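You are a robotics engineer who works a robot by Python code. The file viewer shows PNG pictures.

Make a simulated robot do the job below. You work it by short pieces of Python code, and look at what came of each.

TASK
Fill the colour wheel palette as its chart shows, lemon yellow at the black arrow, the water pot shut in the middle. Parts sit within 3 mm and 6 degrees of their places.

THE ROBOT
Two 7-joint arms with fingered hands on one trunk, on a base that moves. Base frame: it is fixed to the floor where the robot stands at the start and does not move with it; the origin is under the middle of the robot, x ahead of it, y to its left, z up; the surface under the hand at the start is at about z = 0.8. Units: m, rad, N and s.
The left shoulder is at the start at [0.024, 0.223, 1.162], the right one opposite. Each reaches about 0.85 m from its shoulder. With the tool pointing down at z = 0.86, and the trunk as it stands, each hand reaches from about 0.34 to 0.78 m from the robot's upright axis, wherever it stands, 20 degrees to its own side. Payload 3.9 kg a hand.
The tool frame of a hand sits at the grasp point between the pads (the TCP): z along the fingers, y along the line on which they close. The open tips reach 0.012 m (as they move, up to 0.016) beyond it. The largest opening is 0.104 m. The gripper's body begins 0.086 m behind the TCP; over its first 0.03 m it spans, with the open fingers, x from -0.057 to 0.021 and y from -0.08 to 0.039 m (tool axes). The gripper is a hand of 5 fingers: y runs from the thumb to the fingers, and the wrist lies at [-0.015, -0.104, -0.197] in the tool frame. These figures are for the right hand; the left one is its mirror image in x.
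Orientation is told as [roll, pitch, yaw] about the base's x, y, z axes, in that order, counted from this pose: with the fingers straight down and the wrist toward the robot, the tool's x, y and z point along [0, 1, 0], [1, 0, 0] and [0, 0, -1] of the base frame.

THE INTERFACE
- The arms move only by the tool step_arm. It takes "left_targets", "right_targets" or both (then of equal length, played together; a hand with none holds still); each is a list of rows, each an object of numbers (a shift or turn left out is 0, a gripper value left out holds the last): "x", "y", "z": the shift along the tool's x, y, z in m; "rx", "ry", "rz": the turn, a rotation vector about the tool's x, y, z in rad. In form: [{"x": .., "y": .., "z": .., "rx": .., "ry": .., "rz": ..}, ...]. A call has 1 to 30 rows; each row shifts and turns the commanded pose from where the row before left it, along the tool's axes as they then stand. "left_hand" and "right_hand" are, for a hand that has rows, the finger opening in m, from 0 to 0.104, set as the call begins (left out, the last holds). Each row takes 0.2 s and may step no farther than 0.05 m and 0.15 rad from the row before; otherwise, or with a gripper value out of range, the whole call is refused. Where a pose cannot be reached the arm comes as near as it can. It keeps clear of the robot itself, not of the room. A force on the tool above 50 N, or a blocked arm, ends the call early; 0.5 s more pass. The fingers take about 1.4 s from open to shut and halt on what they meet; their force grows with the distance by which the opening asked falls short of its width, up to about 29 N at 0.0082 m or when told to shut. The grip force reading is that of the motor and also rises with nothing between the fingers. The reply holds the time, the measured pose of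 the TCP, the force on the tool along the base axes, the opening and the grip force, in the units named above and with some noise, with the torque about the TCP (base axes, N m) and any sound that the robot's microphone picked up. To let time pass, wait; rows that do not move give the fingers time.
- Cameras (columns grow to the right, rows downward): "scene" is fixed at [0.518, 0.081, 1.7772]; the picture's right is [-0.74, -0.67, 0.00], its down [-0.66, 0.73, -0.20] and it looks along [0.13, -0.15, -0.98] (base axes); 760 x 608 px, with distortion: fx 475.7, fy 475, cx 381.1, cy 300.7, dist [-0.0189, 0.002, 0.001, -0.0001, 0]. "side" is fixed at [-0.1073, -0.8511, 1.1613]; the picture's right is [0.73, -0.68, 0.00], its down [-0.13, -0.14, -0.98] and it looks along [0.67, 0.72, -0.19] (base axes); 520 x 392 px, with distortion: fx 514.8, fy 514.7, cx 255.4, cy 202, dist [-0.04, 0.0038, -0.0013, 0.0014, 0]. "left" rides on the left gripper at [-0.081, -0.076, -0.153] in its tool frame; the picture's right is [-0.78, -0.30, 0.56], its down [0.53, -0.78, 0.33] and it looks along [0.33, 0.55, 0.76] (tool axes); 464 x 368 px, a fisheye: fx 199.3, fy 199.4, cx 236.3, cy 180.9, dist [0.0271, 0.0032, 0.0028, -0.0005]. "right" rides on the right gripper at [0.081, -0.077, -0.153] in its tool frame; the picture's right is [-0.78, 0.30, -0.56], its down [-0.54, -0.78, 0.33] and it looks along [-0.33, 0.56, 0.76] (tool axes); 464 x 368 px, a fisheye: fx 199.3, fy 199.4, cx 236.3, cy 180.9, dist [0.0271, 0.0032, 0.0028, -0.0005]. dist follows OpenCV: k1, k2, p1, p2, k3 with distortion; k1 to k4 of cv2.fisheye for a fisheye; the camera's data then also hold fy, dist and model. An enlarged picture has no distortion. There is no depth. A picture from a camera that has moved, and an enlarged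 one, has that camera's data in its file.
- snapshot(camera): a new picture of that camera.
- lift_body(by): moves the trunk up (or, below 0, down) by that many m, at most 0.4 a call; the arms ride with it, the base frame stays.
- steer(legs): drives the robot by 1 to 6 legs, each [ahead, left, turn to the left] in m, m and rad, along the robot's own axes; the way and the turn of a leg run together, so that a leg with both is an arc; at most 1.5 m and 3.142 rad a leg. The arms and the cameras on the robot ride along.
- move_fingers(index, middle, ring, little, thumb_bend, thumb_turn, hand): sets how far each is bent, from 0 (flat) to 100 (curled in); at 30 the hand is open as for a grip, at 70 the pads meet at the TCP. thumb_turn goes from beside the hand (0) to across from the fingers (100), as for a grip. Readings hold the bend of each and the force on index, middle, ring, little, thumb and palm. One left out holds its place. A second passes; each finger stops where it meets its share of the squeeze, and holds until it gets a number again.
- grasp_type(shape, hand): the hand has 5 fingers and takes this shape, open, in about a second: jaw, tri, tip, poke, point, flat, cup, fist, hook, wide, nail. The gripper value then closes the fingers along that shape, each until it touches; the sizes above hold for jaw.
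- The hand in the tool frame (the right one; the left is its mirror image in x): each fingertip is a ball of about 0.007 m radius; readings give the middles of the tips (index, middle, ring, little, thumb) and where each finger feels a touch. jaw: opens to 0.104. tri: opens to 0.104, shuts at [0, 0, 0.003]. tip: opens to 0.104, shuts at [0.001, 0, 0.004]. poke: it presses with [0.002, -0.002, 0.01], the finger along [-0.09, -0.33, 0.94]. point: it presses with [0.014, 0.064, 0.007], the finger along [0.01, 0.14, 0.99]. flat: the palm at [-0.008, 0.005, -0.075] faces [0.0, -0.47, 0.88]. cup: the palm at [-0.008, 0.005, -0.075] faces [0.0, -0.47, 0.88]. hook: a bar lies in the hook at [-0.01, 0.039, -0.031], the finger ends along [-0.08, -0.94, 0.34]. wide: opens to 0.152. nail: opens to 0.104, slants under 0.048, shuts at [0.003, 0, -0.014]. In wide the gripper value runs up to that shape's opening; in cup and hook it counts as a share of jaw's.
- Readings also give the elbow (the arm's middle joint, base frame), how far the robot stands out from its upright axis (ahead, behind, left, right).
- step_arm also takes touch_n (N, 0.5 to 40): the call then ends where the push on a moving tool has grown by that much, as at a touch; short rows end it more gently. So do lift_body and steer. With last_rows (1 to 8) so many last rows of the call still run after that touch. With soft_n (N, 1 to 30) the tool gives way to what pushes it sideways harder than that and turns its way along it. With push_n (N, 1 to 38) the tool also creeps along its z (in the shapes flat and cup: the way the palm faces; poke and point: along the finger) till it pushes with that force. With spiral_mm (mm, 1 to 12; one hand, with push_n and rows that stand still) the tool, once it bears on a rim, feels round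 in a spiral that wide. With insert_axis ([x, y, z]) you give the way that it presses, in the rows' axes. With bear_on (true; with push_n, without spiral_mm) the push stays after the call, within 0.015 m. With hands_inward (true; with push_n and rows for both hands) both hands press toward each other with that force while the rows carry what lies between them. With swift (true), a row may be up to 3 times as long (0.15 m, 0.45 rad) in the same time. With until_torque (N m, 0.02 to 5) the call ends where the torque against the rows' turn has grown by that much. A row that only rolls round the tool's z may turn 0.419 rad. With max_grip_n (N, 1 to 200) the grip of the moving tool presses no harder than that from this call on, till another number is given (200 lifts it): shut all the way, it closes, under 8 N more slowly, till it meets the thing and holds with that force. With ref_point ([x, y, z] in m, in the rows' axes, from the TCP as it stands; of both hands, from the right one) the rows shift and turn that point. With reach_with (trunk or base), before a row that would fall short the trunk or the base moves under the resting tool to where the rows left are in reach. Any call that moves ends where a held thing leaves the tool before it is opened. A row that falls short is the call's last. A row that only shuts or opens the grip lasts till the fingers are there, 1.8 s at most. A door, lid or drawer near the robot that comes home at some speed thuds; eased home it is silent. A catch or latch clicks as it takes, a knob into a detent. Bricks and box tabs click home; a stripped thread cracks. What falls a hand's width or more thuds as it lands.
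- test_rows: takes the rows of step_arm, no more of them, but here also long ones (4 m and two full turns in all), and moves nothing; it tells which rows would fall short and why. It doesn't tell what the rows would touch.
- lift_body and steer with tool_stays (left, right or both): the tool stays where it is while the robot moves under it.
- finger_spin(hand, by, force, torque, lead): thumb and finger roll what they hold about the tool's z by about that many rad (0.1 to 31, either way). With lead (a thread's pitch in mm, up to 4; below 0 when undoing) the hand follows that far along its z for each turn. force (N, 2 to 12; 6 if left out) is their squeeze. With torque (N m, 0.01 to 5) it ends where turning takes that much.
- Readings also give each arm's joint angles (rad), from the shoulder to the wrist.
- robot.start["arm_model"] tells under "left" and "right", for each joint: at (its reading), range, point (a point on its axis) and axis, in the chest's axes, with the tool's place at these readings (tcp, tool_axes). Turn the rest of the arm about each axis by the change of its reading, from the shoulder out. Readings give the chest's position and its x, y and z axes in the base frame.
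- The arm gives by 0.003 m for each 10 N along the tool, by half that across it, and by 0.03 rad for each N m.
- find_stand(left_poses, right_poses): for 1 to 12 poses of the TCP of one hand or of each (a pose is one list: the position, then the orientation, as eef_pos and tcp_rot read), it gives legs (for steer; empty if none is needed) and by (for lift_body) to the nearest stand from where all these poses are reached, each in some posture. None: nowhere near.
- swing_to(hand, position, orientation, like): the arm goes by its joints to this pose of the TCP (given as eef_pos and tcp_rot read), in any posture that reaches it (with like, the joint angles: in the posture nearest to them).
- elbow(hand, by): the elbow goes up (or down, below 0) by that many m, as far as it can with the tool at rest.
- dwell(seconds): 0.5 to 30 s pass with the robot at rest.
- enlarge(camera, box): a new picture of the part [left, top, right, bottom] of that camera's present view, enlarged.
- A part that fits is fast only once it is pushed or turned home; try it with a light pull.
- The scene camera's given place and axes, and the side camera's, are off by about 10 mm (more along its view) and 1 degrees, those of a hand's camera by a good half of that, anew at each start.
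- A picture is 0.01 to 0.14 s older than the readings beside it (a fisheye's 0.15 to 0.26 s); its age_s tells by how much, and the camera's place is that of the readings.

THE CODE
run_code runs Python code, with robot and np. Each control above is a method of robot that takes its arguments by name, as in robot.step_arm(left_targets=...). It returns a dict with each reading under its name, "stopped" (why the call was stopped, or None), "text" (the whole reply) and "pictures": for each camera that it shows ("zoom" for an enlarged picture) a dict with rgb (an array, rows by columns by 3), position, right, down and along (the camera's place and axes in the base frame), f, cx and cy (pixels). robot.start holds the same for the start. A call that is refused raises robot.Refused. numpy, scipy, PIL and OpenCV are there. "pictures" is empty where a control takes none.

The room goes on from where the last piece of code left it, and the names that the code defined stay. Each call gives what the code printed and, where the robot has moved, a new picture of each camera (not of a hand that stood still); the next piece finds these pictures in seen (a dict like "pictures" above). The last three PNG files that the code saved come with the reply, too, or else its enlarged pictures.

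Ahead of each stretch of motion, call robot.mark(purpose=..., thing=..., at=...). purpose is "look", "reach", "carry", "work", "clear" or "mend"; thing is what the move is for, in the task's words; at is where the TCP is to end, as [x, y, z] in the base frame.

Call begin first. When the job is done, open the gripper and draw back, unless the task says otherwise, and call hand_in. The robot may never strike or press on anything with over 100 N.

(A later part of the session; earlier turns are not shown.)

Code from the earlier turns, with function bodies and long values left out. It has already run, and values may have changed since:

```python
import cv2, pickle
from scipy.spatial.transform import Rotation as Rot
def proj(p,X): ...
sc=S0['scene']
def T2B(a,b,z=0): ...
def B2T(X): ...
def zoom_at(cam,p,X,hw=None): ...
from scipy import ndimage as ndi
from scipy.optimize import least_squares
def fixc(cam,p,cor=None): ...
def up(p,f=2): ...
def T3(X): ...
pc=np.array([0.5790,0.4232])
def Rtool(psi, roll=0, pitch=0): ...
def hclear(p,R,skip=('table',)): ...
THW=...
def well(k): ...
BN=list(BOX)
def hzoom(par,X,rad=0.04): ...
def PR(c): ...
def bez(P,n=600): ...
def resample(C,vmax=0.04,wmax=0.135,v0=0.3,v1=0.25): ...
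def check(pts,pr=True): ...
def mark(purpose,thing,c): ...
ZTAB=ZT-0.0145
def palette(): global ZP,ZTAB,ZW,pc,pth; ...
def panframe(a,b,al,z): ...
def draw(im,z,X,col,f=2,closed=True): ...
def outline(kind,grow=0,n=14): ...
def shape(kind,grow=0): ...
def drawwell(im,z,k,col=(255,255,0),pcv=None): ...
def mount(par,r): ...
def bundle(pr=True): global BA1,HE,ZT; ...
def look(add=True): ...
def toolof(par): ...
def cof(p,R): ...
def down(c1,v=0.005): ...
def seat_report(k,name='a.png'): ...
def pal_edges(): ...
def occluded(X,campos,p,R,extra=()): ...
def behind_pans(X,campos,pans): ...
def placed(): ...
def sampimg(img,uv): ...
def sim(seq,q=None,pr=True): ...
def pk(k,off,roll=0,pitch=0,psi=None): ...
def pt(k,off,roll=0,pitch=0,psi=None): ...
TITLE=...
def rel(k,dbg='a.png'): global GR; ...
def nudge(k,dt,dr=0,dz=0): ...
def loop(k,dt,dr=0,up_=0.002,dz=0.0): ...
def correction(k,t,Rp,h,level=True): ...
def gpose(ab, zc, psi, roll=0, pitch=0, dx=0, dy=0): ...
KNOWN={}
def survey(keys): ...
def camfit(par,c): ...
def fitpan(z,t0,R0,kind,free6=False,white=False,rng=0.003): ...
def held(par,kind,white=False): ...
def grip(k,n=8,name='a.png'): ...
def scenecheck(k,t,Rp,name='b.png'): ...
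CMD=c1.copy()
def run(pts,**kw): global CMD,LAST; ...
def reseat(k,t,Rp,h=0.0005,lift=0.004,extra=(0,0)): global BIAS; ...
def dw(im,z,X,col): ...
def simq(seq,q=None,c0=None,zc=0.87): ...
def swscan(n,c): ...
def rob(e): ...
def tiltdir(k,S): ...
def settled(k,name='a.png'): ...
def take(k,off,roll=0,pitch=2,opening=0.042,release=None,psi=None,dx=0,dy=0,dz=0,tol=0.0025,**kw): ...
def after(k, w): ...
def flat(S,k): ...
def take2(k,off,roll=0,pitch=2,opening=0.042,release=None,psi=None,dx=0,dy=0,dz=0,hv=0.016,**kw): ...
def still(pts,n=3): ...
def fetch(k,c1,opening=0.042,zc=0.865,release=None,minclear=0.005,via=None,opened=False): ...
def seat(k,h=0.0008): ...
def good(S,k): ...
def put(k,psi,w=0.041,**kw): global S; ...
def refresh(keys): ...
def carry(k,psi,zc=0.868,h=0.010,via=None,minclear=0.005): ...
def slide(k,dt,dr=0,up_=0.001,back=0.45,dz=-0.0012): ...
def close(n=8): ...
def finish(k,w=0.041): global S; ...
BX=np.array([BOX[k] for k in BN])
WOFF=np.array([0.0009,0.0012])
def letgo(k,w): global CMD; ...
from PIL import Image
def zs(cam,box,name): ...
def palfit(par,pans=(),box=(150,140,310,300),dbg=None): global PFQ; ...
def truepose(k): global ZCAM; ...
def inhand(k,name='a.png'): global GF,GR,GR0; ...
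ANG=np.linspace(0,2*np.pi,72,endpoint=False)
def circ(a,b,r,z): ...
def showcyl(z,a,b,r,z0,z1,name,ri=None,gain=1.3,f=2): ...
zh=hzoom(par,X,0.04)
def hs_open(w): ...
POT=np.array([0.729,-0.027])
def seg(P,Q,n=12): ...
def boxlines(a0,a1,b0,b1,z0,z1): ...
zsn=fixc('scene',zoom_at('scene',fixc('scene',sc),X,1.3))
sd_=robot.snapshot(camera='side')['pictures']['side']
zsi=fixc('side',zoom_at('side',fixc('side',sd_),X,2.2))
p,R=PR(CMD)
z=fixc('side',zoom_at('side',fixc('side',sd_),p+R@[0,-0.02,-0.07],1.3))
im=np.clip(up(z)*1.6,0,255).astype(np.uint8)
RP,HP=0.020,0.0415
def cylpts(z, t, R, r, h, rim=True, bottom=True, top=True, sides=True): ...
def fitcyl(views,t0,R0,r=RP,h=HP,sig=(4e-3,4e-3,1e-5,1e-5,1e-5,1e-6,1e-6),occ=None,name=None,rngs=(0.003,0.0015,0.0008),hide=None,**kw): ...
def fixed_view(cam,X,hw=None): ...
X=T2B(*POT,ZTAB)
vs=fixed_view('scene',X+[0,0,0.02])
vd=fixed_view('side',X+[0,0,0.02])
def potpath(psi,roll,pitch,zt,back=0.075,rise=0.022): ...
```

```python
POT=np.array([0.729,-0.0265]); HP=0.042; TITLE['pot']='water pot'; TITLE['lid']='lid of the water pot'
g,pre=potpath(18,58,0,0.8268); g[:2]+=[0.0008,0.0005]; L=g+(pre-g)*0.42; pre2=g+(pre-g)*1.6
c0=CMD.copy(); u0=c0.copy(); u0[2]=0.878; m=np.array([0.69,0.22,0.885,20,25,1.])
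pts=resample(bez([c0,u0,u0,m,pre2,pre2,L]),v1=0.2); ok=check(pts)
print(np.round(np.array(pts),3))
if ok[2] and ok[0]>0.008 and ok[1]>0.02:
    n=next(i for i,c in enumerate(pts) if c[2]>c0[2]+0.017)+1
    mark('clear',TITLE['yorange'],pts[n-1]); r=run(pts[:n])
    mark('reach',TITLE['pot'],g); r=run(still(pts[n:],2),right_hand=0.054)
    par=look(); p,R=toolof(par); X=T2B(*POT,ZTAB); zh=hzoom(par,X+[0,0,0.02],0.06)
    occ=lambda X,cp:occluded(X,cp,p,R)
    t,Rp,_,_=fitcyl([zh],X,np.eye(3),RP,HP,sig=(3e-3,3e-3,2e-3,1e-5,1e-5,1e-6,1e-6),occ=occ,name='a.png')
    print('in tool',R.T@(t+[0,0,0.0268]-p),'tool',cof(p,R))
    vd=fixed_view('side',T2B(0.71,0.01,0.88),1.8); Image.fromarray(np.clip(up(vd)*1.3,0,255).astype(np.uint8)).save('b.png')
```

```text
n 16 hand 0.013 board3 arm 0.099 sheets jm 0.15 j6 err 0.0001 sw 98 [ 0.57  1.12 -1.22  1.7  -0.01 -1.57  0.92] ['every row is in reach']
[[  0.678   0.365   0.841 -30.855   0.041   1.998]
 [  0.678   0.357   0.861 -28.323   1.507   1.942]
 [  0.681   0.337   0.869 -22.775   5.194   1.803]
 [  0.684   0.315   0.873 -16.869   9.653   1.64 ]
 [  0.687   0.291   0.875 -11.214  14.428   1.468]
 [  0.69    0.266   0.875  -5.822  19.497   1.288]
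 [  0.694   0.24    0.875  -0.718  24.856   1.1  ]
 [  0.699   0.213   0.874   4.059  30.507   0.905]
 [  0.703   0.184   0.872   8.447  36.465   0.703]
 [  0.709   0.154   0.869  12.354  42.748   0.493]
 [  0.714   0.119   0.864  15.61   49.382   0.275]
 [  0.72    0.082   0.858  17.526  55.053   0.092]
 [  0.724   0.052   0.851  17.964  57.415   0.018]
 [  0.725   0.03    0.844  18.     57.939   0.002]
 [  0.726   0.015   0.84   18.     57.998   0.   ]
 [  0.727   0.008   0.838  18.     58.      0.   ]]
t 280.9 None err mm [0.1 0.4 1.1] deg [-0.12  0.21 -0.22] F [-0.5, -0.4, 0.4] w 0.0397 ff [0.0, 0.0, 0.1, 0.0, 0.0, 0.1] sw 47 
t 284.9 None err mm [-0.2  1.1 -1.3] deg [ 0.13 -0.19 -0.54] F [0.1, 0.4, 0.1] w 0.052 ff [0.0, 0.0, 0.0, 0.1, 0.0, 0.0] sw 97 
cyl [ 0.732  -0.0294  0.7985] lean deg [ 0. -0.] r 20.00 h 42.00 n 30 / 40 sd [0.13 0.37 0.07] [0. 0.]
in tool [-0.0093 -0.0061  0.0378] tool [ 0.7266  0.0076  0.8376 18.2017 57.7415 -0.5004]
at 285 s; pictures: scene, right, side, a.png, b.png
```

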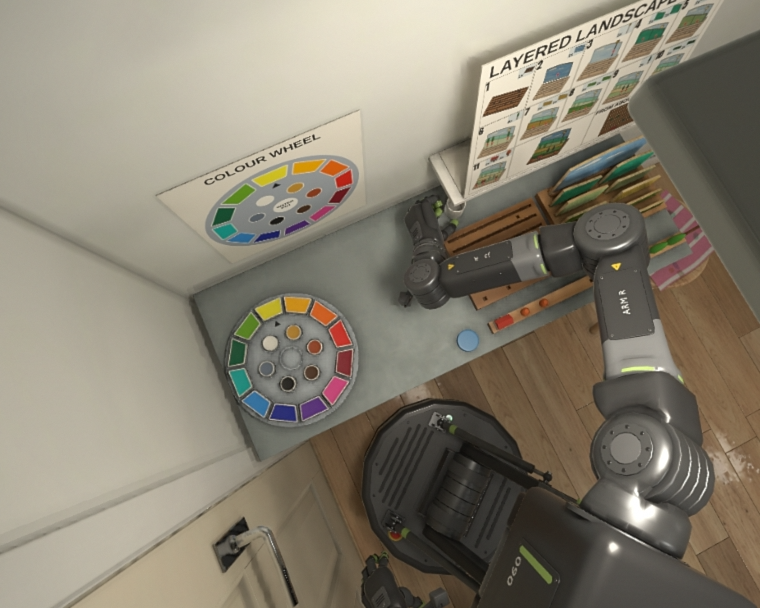

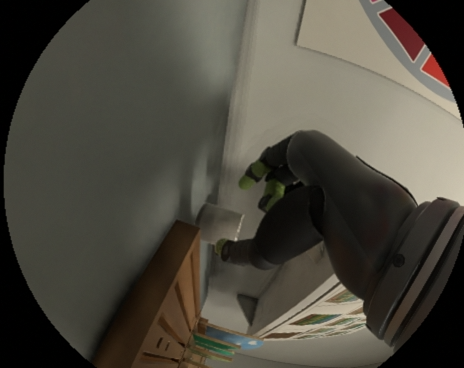

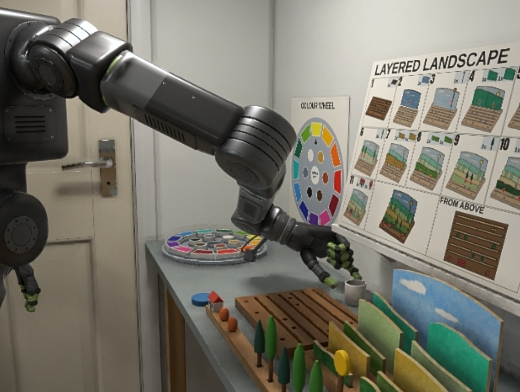

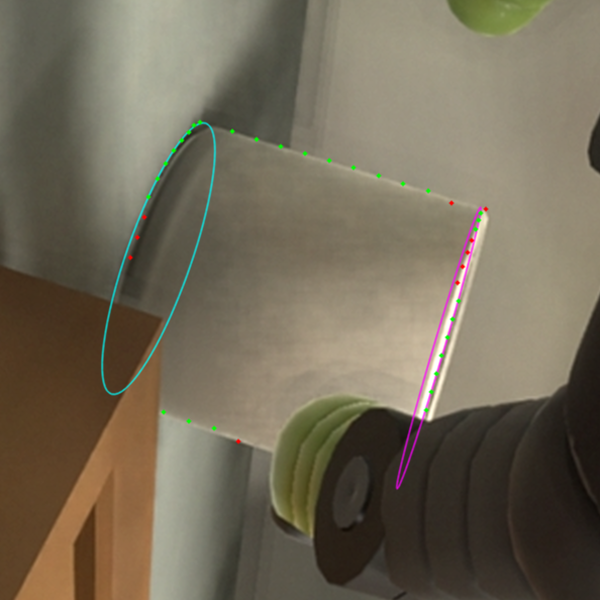

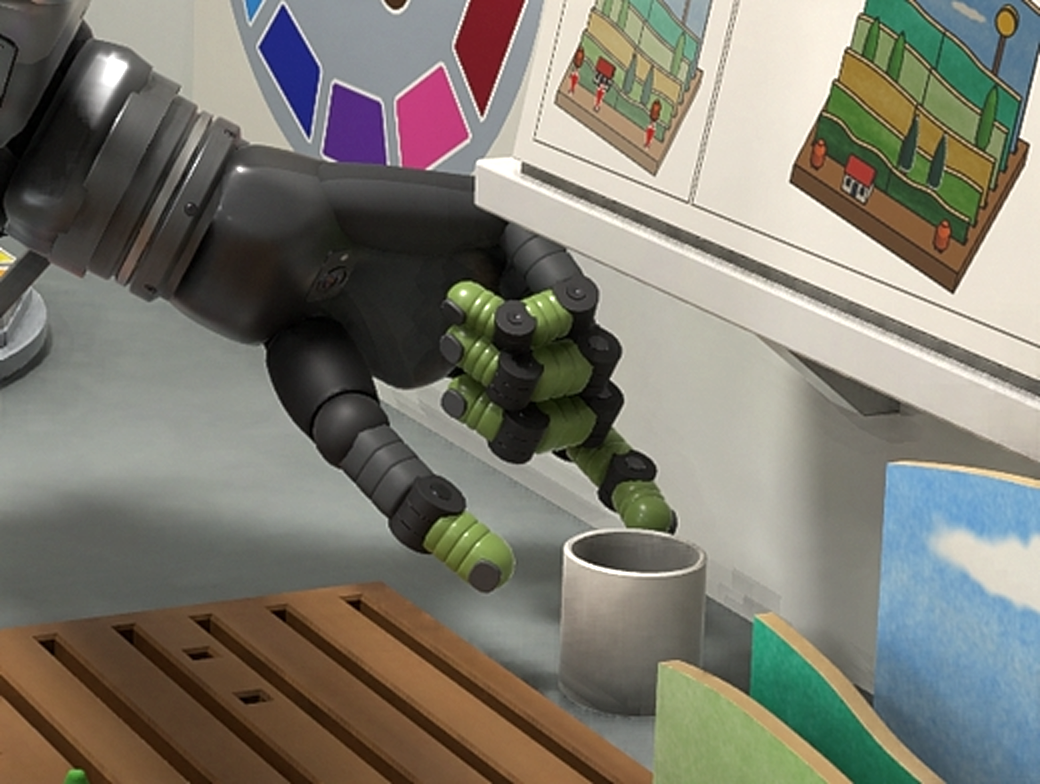

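```python
g2=g.copy(); g2[:2]+=[0.0008,-0.0012]
pts=resample(np.array([CMD+(g2-CMD)*t for t in np.linspace(0,1,50)]),vmax=0.005,v0=0.8,v1=0.5); check(pts)
mark('reach',TITLE['pot'],g2); r=run(still(pts,2),touch_n=4.5)
par=look(); p,R=toolof(par); X=T2B(*POT,ZTAB); zh=hzoom(par,X+[0,0,0.02],0.05)
t,Rp,_,_=fitcyl([zh],X,np.eye(3),RP,HP,sig=(3e-3,3e-3,2e-3,1e-5,1e-5,1e-6,1e-6),occ=lambda X,cp:occluded(X,cp,p,R),name='a.png')
print('in tool',R.T@(t+[0,0,0.0268]-p),'tool',cof(p,R))
vd=fixed_view('side',T2B(0.72,-0.01,0.87),1.5); im=np.clip(up(vd)*1.3,0,255).astype(np.uint8)
for tip in np.array(r['right_fingertips'])[[0,4]]:
    Xs=p+R@tip; uv=(proj(vd,Xs)[0]+.5)*2-.5; cv2.circle(im,tuple(np.round(uv).astype(int)),int(2*vd['f']*0.0075/np.linalg.norm(Xs-vd['position'])),(255,0,0),1)
Image.fromarray(im).save('b.png')
vs=fixed_view('scene',X+[0,0,0.03],0.7); im=showcyl(vs,*POT,RP,ZTAB,ZTAB+HP,None)
for tip in np.array(r['right_fingertips'])[[0,4]]:
    Xs=p+R@tip; uv=(proj(vs,Xs)[0]+.5)*2-.5; cv2.circle(im,tuple(np.round(uv).astype(int)),int(2*vs['f']*0.0075/np.linalg.norm(Xs-vs['position'])),(255,0,0),1)
Image.fromarray(cv2.resize(im,None,fx=0.6,fy=0.6,interpolation=cv2.INTER_AREA)).save('c.png')
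```

```text
n 8 hand 0.008 board4 arm 0.087 shelf jm 0.44 j6 err 0.0000 sw 103 [ 0.51  1.17 -1.21  1.69 -0.02 -1.5   0.96] ['every row is in reach']
t 287.1 None err mm [ 0.6  1.5 -1.3] deg [ 0.18 -0.19 -0.54] F [-0.4, -0.2, 0.4] w 0.052 ff [0.0, 0.1, 0.0, 0.0, 0.0, 0.0] sw 102 
cyl [ 0.7288 -0.0267  0.7997] lean deg [0. 0.] r 20.00 h 42.00 n 27 / 41 sd [0.18 0.32 0.05] [0. 0.]
in tool [ 0.0001 -0.0019  0.003 ] tool [ 0.7298 -0.0238  0.8282 18.2559 57.8125 -0.5672]
at 287 s; pictures: scene, right, side, a.png, b.png, c.png
```

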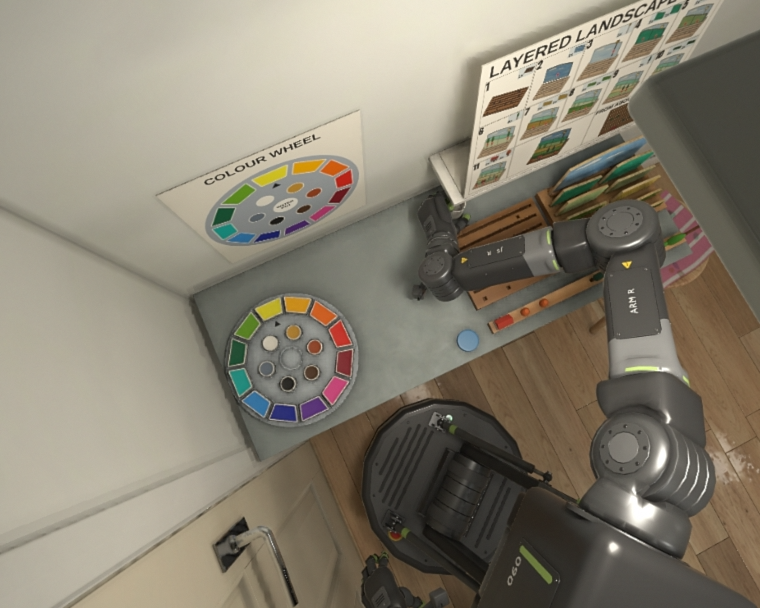

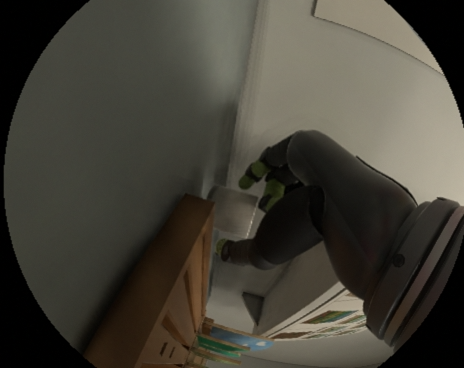

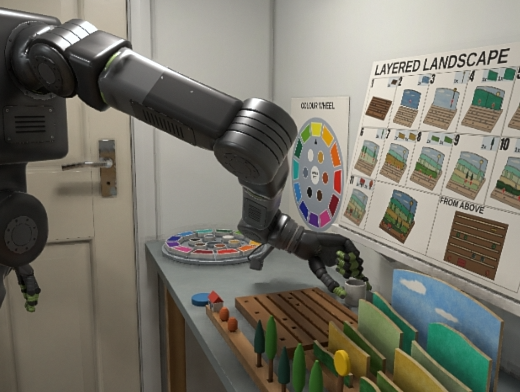

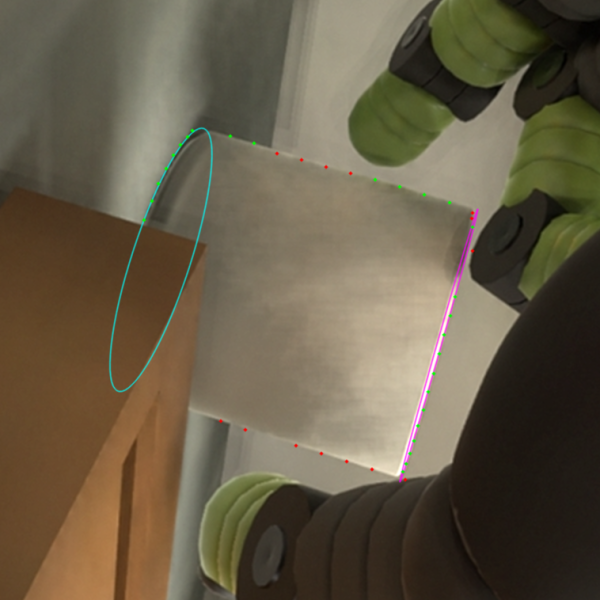

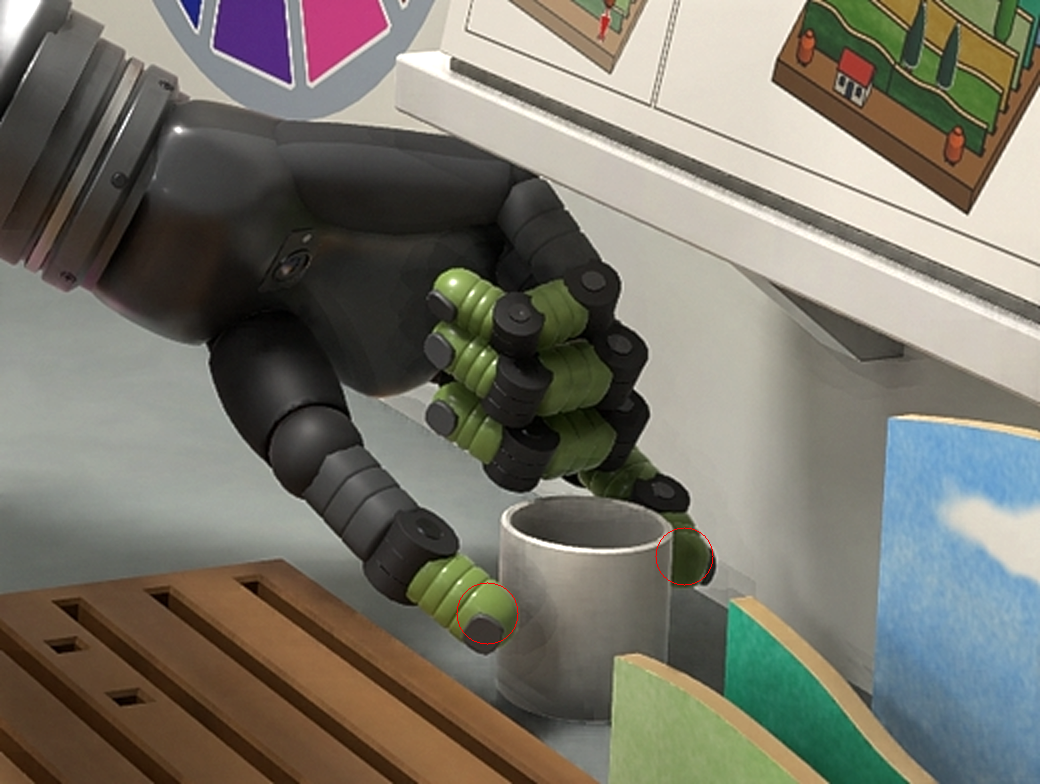

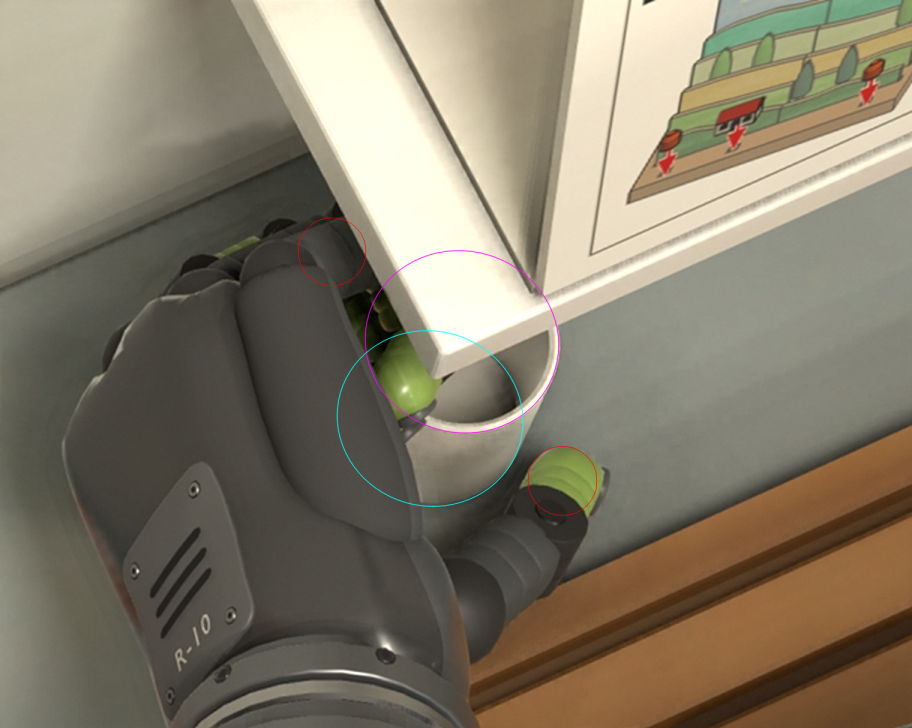

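```python
c=CMD.copy(); c[2]+=0.0025
r=run([c]); CLOSEW=0.040; r=close(8); print(r['right_touch'],r['right_fingertips'])
par=look(); p,R=toolof(par); X=T2B(*POT,ZTAB); zh=hzoom(par,X+[0,0,0.02],0.05)
t,Rp,_,_=fitcyl([zh],X,np.eye(3),RP,HP,sig=(3e-3,3e-3,2e-3,0.02,0.02,1e-6,1e-6),occ=lambda X,cp:occluded(X,cp,p,R),name='a.png')
print('in tool',R.T@(t-p),R.T@Rp[:,2],'tool',cof(p,R))
vd=fixed_view('side',X+[0,0,0.02]); vs=fixed_view('scene',X+[0,0,0.03]); HS=hs_open(0.040)
t2,Rp2,_,_=fitcyl([vd,vs],X,np.eye(3),RP,HP,sig=(3e-3,3e-3,2e-3,0.02,0.02,1e-6,1e-6),occ=lambda X,cp:occluded(X,cp,p,R),name='b.png')
survey(['yorange'])
```

```text
t 287.6 None err mm [ 0.3 -0.  -1.4] deg [ 0.13 -0.19 -0.54] F [0.2, 0.3, 0.3] w 0.052 ff [0.1, 0.1, 0.0, 0.0, 0.0, 0.0] sw 102 
t 289.2 None err mm [0.3 0.7 0.1] deg [ 0.13 -0.19 -0.54] F [0.6, 0.5, -0.1] w 0.0346 ff [7.6, 0.0, 0.0, 0.0, 7.7, 0.1] sw 102 
[[-0.0001, 0.0193, 0.0034], None, None, None, [-0.0002, -0.0203, 0.0018]] [[0.0006, 0.0234, 0.0033], [-0.0086, -0.004, -0.0531], [-0.0253, -0.0074, -0.0607], [-0.0356, -0.0071, -0.0669], [0.0009, -0.0266, 0.0028]]
cyl [ 0.728  -0.0261  0.7993] lean deg [1.2 0.2] r 20.00 h 42.00 n 35 / 47 sd [0.16 0.28 0.15] [0.5 0.2]
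in tool [ 0.0253 -0.0021  0.0181] [-0.8477  0.0163 -0.5302] tool [ 0.7296 -0.0237  0.8303 18.2778 57.7889 -0.5771]
cyl [ 0.7284 -0.0264  0.8005] lean deg [-1.2 -0.4] r 20.00 h 42.00 n 58 / 73 sd [0.11 0.12 0.05] [0.2 0.2]
yorange in well: radial, tangential mm [0.47, 0.3] deg 0.13 n 56
at 289 s; pictures: scene, right, side, a.png, b.png
```

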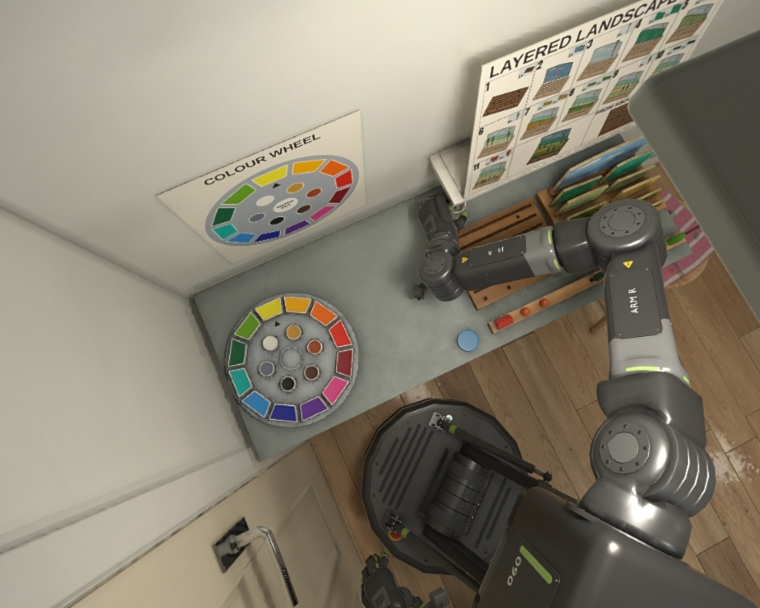

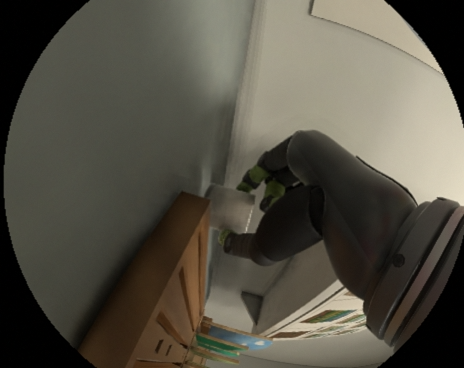

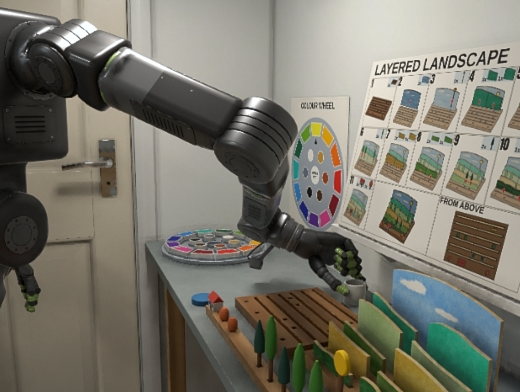

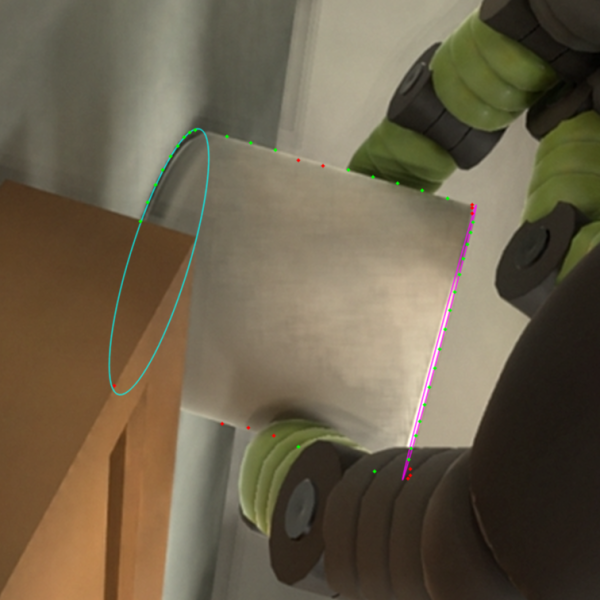

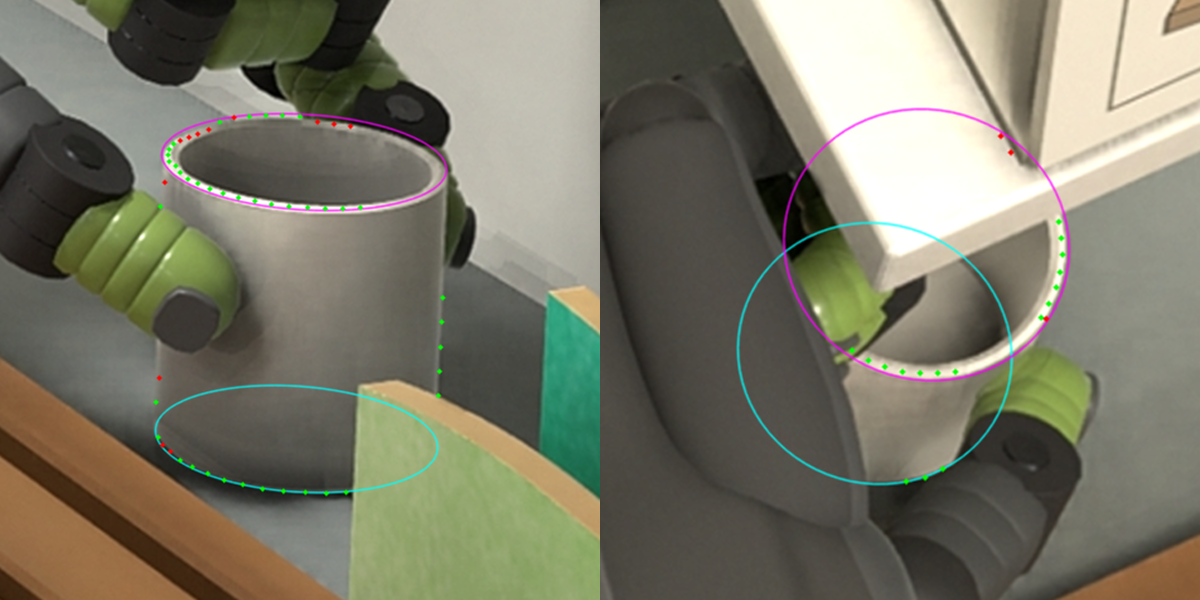

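```python
GP=(R.T@(T2B(0.7287,-0.0264,ZTAB)-p),R.T@np.eye(3)); print(GP[0]); GPH=(R.T@(t-p),R.T@Rp)
def potpose(h,psi,c=None):
    c=CMD.copy() if c is None else c.copy(); c[3]=psi; c[:3]=T3(T2B(pc[0],pc[1],ZP+h)-Rtool(*c[3:])@GP[0]); return c
c0=CMD.copy(); c1=potpose(0.0125,60); c1[:2]+=WOFF
e1=c0.copy(); e1[1]+=0.05; e1[2]+=0.014; e2=c0.copy(); e2[1]+=0.10; e2[2]+=0.04; e2[0]-=0.005
u1=c1.copy(); u1[2]=0.895
pts=resample(bez([c0,e1,e2,np.r_[0.68,0.2,0.90,40,c0[4],c0[5]],u1,u1,u1,c1]),v0=0.2,v1=0.2); ok=check(pts); print(np.round(np.array(pts),3))
print(['%.0f%s%d'%(h[0]*1e3,h[1][:2],h[2]) for h in [hclear(*PR(c),skip=()) for c in pts]])
if ok[2] and ok[0]>0.005 and ok[1]>0.02:
    mark('carry',TITLE['pot'],c1); r=run(still(pts,3)); print(r['right_touch'])
```

```text
[ 0.0247 -0.0016  0.0183]
n 17 hand 0.013 shelf22 arm 0.066 handle jm 0.21 j6 err 0.0001 sw 65 [ 0.81  0.32 -1.45  1.57 -0.27 -1.65  0.54] ['every row is in reach']
[[ 0.73  -0.017  0.833 18.007 58.     0.   ]
 [ 0.729 -0.002  0.838 18.161 58.     0.   ]
 [ 0.727  0.02   0.845 18.941 58.     0.   ]
 [ 0.721  0.049  0.854 20.871 58.     0.   ]
 [ 0.711  0.086  0.863 24.12  58.     0.   ]
 [ 0.699  0.122  0.87  27.822 58.     0.   ]
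 [ 0.687  0.159  0.876 31.73  58.     0.   ]
 [ 0.673  0.195  0.881 35.722 58.     0.   ]
 [ 0.66   0.231  0.885 39.734 58.     0.   ]
 [ 0.645  0.267  0.888 43.726 58.     0.   ]
 [ 0.631  0.303  0.89  47.671 58.     0.   ]
 [ 0.616  0.339  0.892 51.547 58.     0.   ]
 [ 0.6    0.375  0.892 55.328 58.     0.   ]
 [ 0.588  0.404  0.89  58.243 58.     0.   ]
 [ 0.581  0.42   0.878 59.902 58.     0.   ]
 [ 0.58   0.422  0.862 59.999 58.     0.   ]
 [ 0.58   0.422  0.854 60.    58.     0.   ]]
['13sh22', '18bo4', '23bo3', '28bo3', '51bo3', '58ta28', '64ta28', '69ta28', '73ta28', '76ta28', '78ta28', '80ta28', '82ta28', '77ha27', '64ha27', '52ta3', '44ta3']
t 294.1 None err mm [0.6 1.  0.5] deg [-0.31 -0.42  0.32] F [0.4, 0.5, 0.6] w 0.0343 ff [7.7, 0.0, 0.0, 0.1, 7.6, 0.0] sw 65 
[[-0.0013, 0.0186, 0.0047], None, None, None, [0.0001, -0.0201, 0.0021]]
at 294 s; pictures: scene, right, side
```

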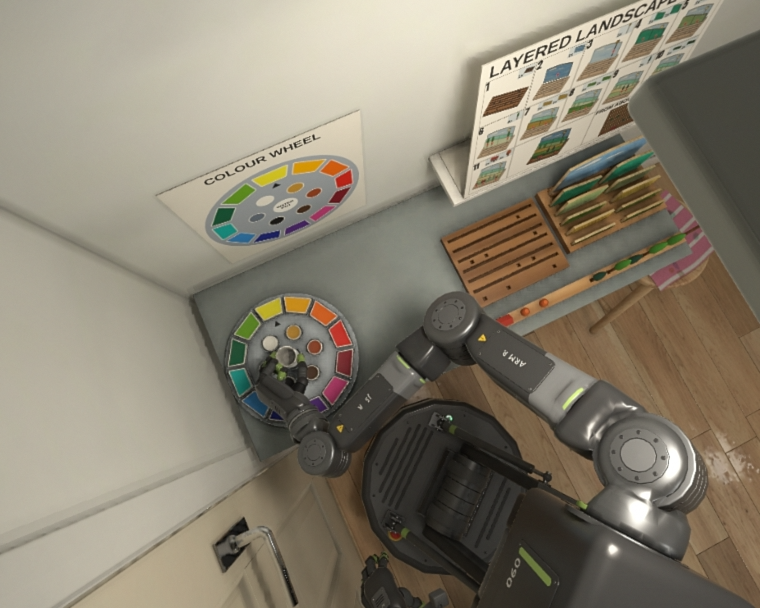

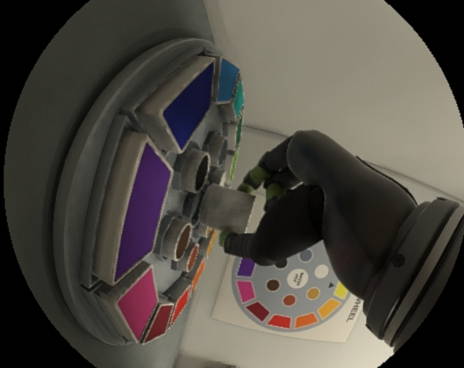

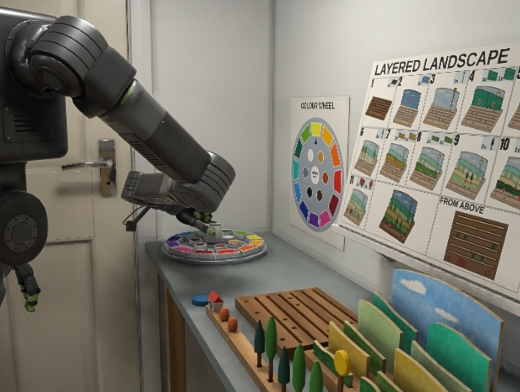

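```python
def localfix(z,keys,pr=True):
    # shift the camera so that the seated pans are seen where they are
    A=[];B=[]
    for k in keys:
        t0,R0=KNOWN[k] if k in KNOWN else panframe(*well(k),ZP+0.0145)
        try: t,Rp,info,U=fitpan(z,t0,R0,'w' if k in THW else 'r',False,False,0.004)
        except Exception: continue
        if info['n']<28: continue
        d=(t-z['position'])/np.linalg.norm(t-z['position']); Pm=np.eye(3)-np.outer(d,d); A.append(Pm); B.append(Pm@(t-t0))
    if not A: return z
    x=np.linalg.lstsq(np.vstack(A+[0.15*np.eye(3)]),np.r_[np.concatenate(B),0,0,0],rcond=None)[0]
    if pr: print('local',len(A),np.round(T3(x)*1e3,2),'spread',np.round(np.std(B,0)*1e3,2))
    q=dict(z); q['position']=z['position']-x; return q
def potlook(name='a.png',t0=None,R0=None,hand=True,hs=None):
    par=look(); p,R=toolof(par)
    if t0 is None: t0=p+R@GP[0]; R0=R@GP[1]
    X=t0+[0,0,0.02]; C=T2B(pc[0],pc[1],ZP+0.0145)
    vs=fixed_view('scene',X); vd=localfix(fixed_view('side',X,1.3),['ochre','sienna','red','orange','dred','yorange'])
    zh=hzoom(par,X,0.075); zh=localfix(zh,['black','umber','grey','sienna']); pans=placed()
    occ=lambda X,cp:occluded(X,cp,p,R)|behind_pans(X,cp,pans)
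    t,Rp,_,_=fitcyl([vs,vd,zh] if hand else [vs,vd],t0,R0,RP,HP,sig=(3e-3,3e-3,2e-3,0.03,0.03,1e-6,1e-6),occ=occ,name=name)
    print('bottom vs well mm',np.round((T3(t)-[pc[0],pc[1],ZP])*1e3,2),'top',np.round((T3(t+Rp[:,2]*HP)-[pc[0],pc[1],ZP+HP])*1e3,2),'expected',np.round((T3(t0)-[pc[0],pc[1],ZP])*1e3,2))
    return t,Rp,(vs,vd,zh)
t,Rp,V=potlook()
Image.fromarray(np.clip(up(V[2])*1.5,0,255).astype(np.uint8)).save('b.png'); print(pc,well('pot'))
```

```text
local 1 [0.09 0.2  0.82] spread [0. 0. 0.]
local 3 [1.83 0.88 0.22] spread [0.43 0.4  0.02]
cyl [0.5818 0.4193 0.8239] lean deg [-0.2 -0.1] r 20.00 h 42.00 n 104 / 135 sd [0.08 0.07 0.  ] [0.1 0.1]
bottom vs well mm [ 1.33  1.47 12.57] top [ 1.18  1.37 12.57] expected [ 1.38  2.76 13.42]
[0.5805 0.4178] [0.5805 0.4178 0.    ]
at 294 s; pictures: a.png, b.png
```

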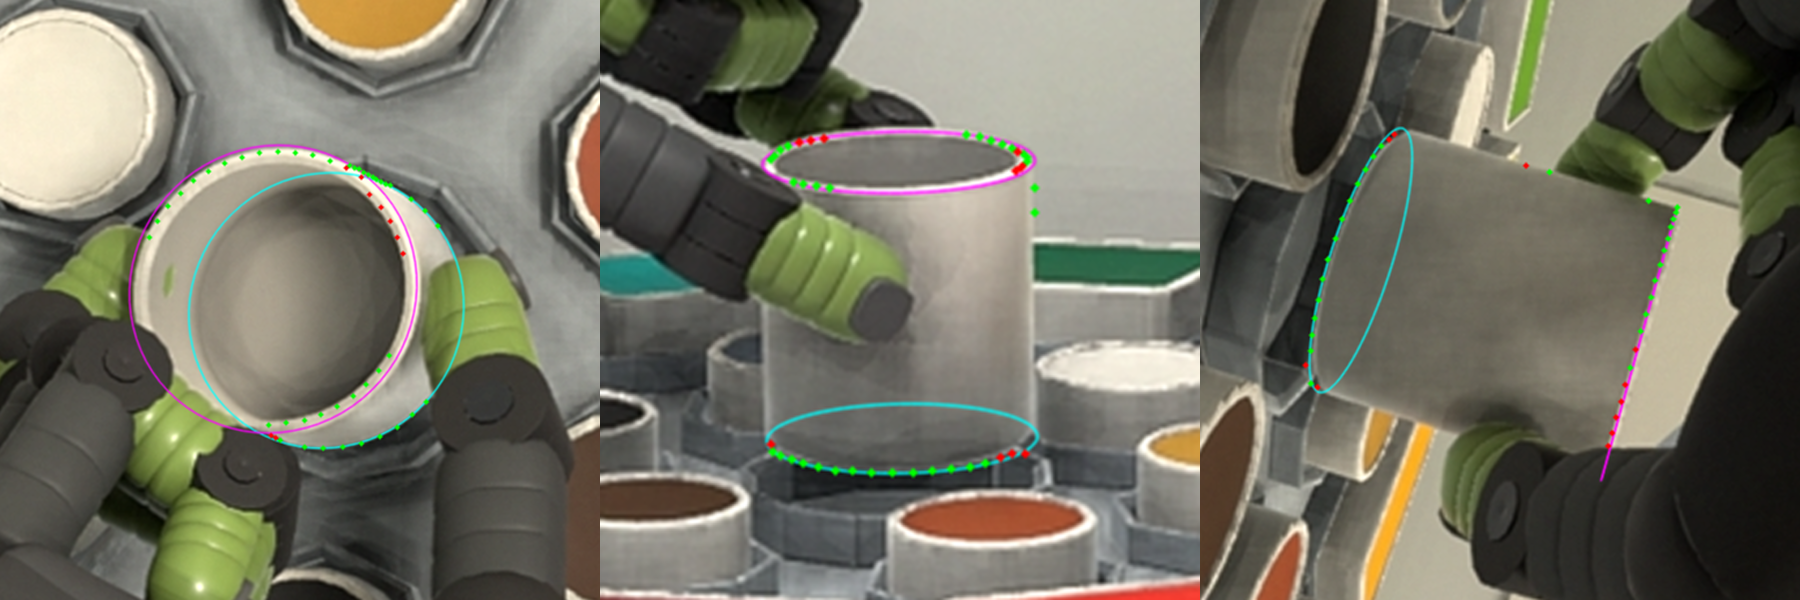

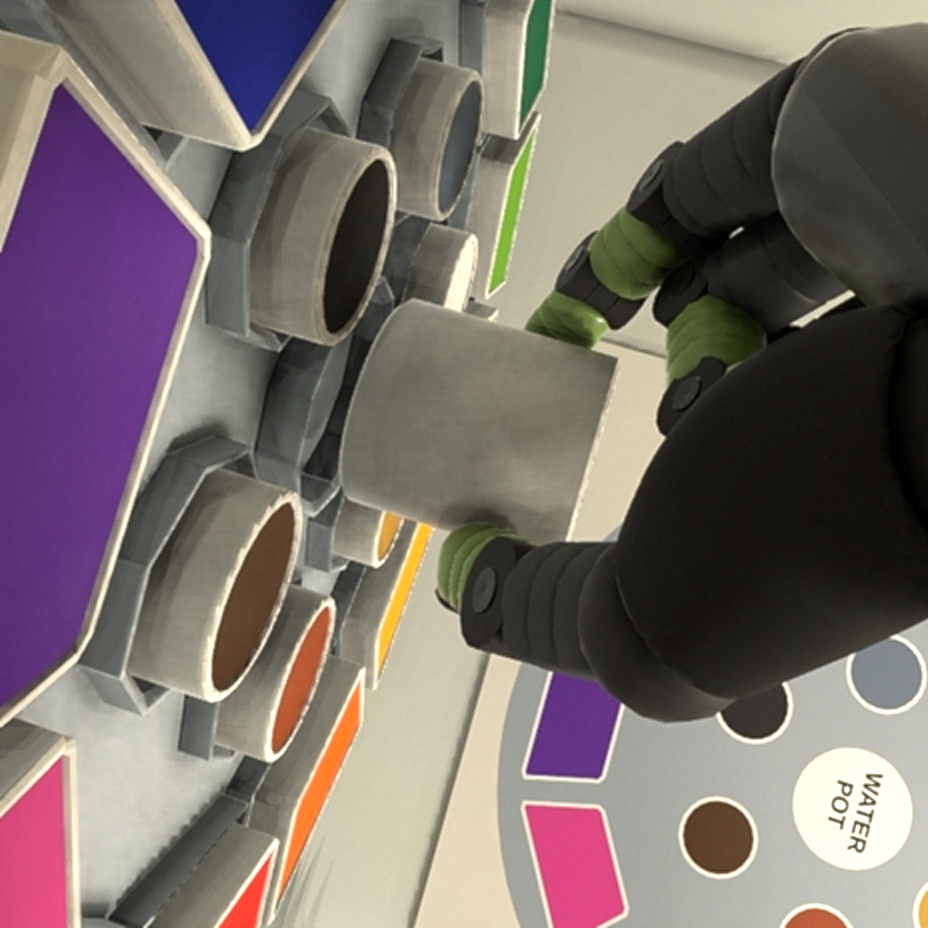

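```python
c1=CMD.copy(); c1[:3]+=[-0.0011,-0.0014,-0.0120]
mark('carry',TITLE['pot'],c1); r=run(still(down(c1),2),touch_n=3); print(r['right_touch'],r.get('right_mean force'))
t,Rp,V=potlook()
```

```text
t 295.5 None err mm [-1.  -0.8  0.6] deg [-0.2  -0.3   0.32] F [0.1, 0.4, 0.1] w 0.0343 ff [7.9, 0.0, 0.1, 0.0, 7.4, 0.0] sw 65 
[[-0.0006, 0.0187, 0.0036], None, None, None, [0.0005, -0.0199, 0.0015]] [0.04, 0.4, 0.12]
local 1 [0.06 0.21 0.81] spread [0. 0. 0.]
local 1 [0.49 1.39 0.36] spread [0. 0. 0.]
cyl [0.5805 0.4177 0.8115] lean deg [-0.6 -0.7] r 20.00 h 42.00 n 70 / 97 sd [0.09 0.07 0.05] [0.1 0.1]
bottom vs well mm [ 0.08 -0.12  0.15] top [-0.34 -0.63  0.15] expected [-0.46  0.38  1.49]
at 296 s; pictures: scene, right, side, a.png
```

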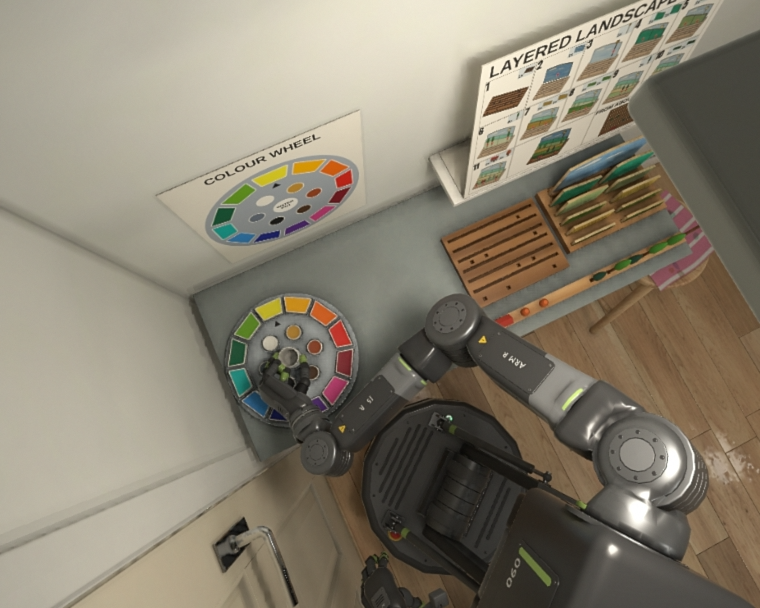

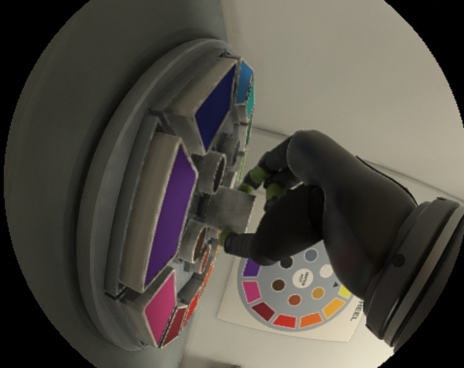

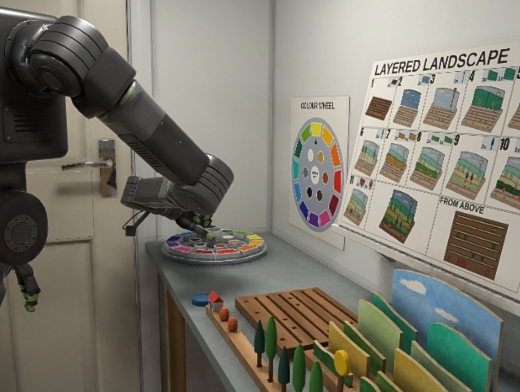

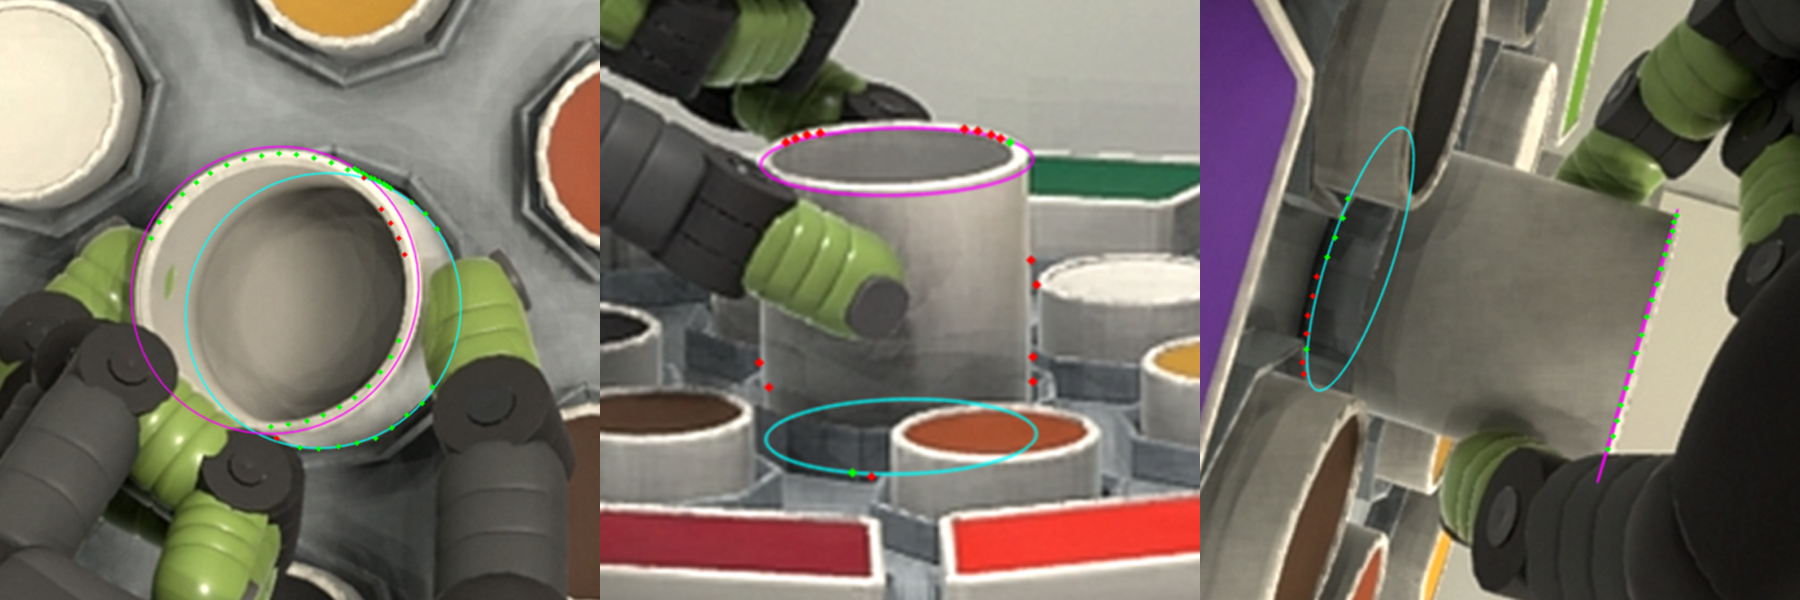

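```python
mark('clear',TITLE['pot'],CMD); r=run([CMD],right_hand=0.052); HS=hs_open(0.052)
t,Rp,V=potlook('a.png',T2B(pc[0],pc[1],ZP),np.eye(3))
LID=np.array([0.461,0.075]); X=T2B(*LID,ZTAB)
vs=fixed_view('scene',X); vd=fixed_view('side',X)
tl,Rl,rl,hl=fitcyl([vs,vd],X,np.eye(3),0.0225,0.0106,sig=(4e-3,4e-3,3e-4,1e-5,1e-5,2e-3,2e-3),rim=False,name='b.png',rngs=(0.004,0.002,0.001))
```

```text
t 297.3 None err mm [-0.4 -1.   0.2] deg [-0.2  -0.3   0.32] F [-0.7, -0.2, -0.4] w 0.0512 ff [0.0, 0.1, 0.0, 0.0, 0.0, 0.1] sw 65 
local 1 [0.09 0.19 0.81] spread [0. 0. 0.]
cyl [0.5808 0.4177 0.8104] lean deg [-0.2 -0.1] r 20.00 h 42.00 n 83 / 110 sd [0.08 0.06 0.05] [0.1 0.1]
bottom vs well mm [ 0.32 -0.11 -0.93] top [ 0.2  -0.15 -0.93] expected [0. 0. 0.]
cyl [0.4608 0.0739 0.8005] lean deg [0. 0.] r 22.33 h 10.54 n 46 / 54 sd [0.13 0.12 0.09] [0. 0.]
at 297 s; pictures: scene, right, side, a.png, b.png
```

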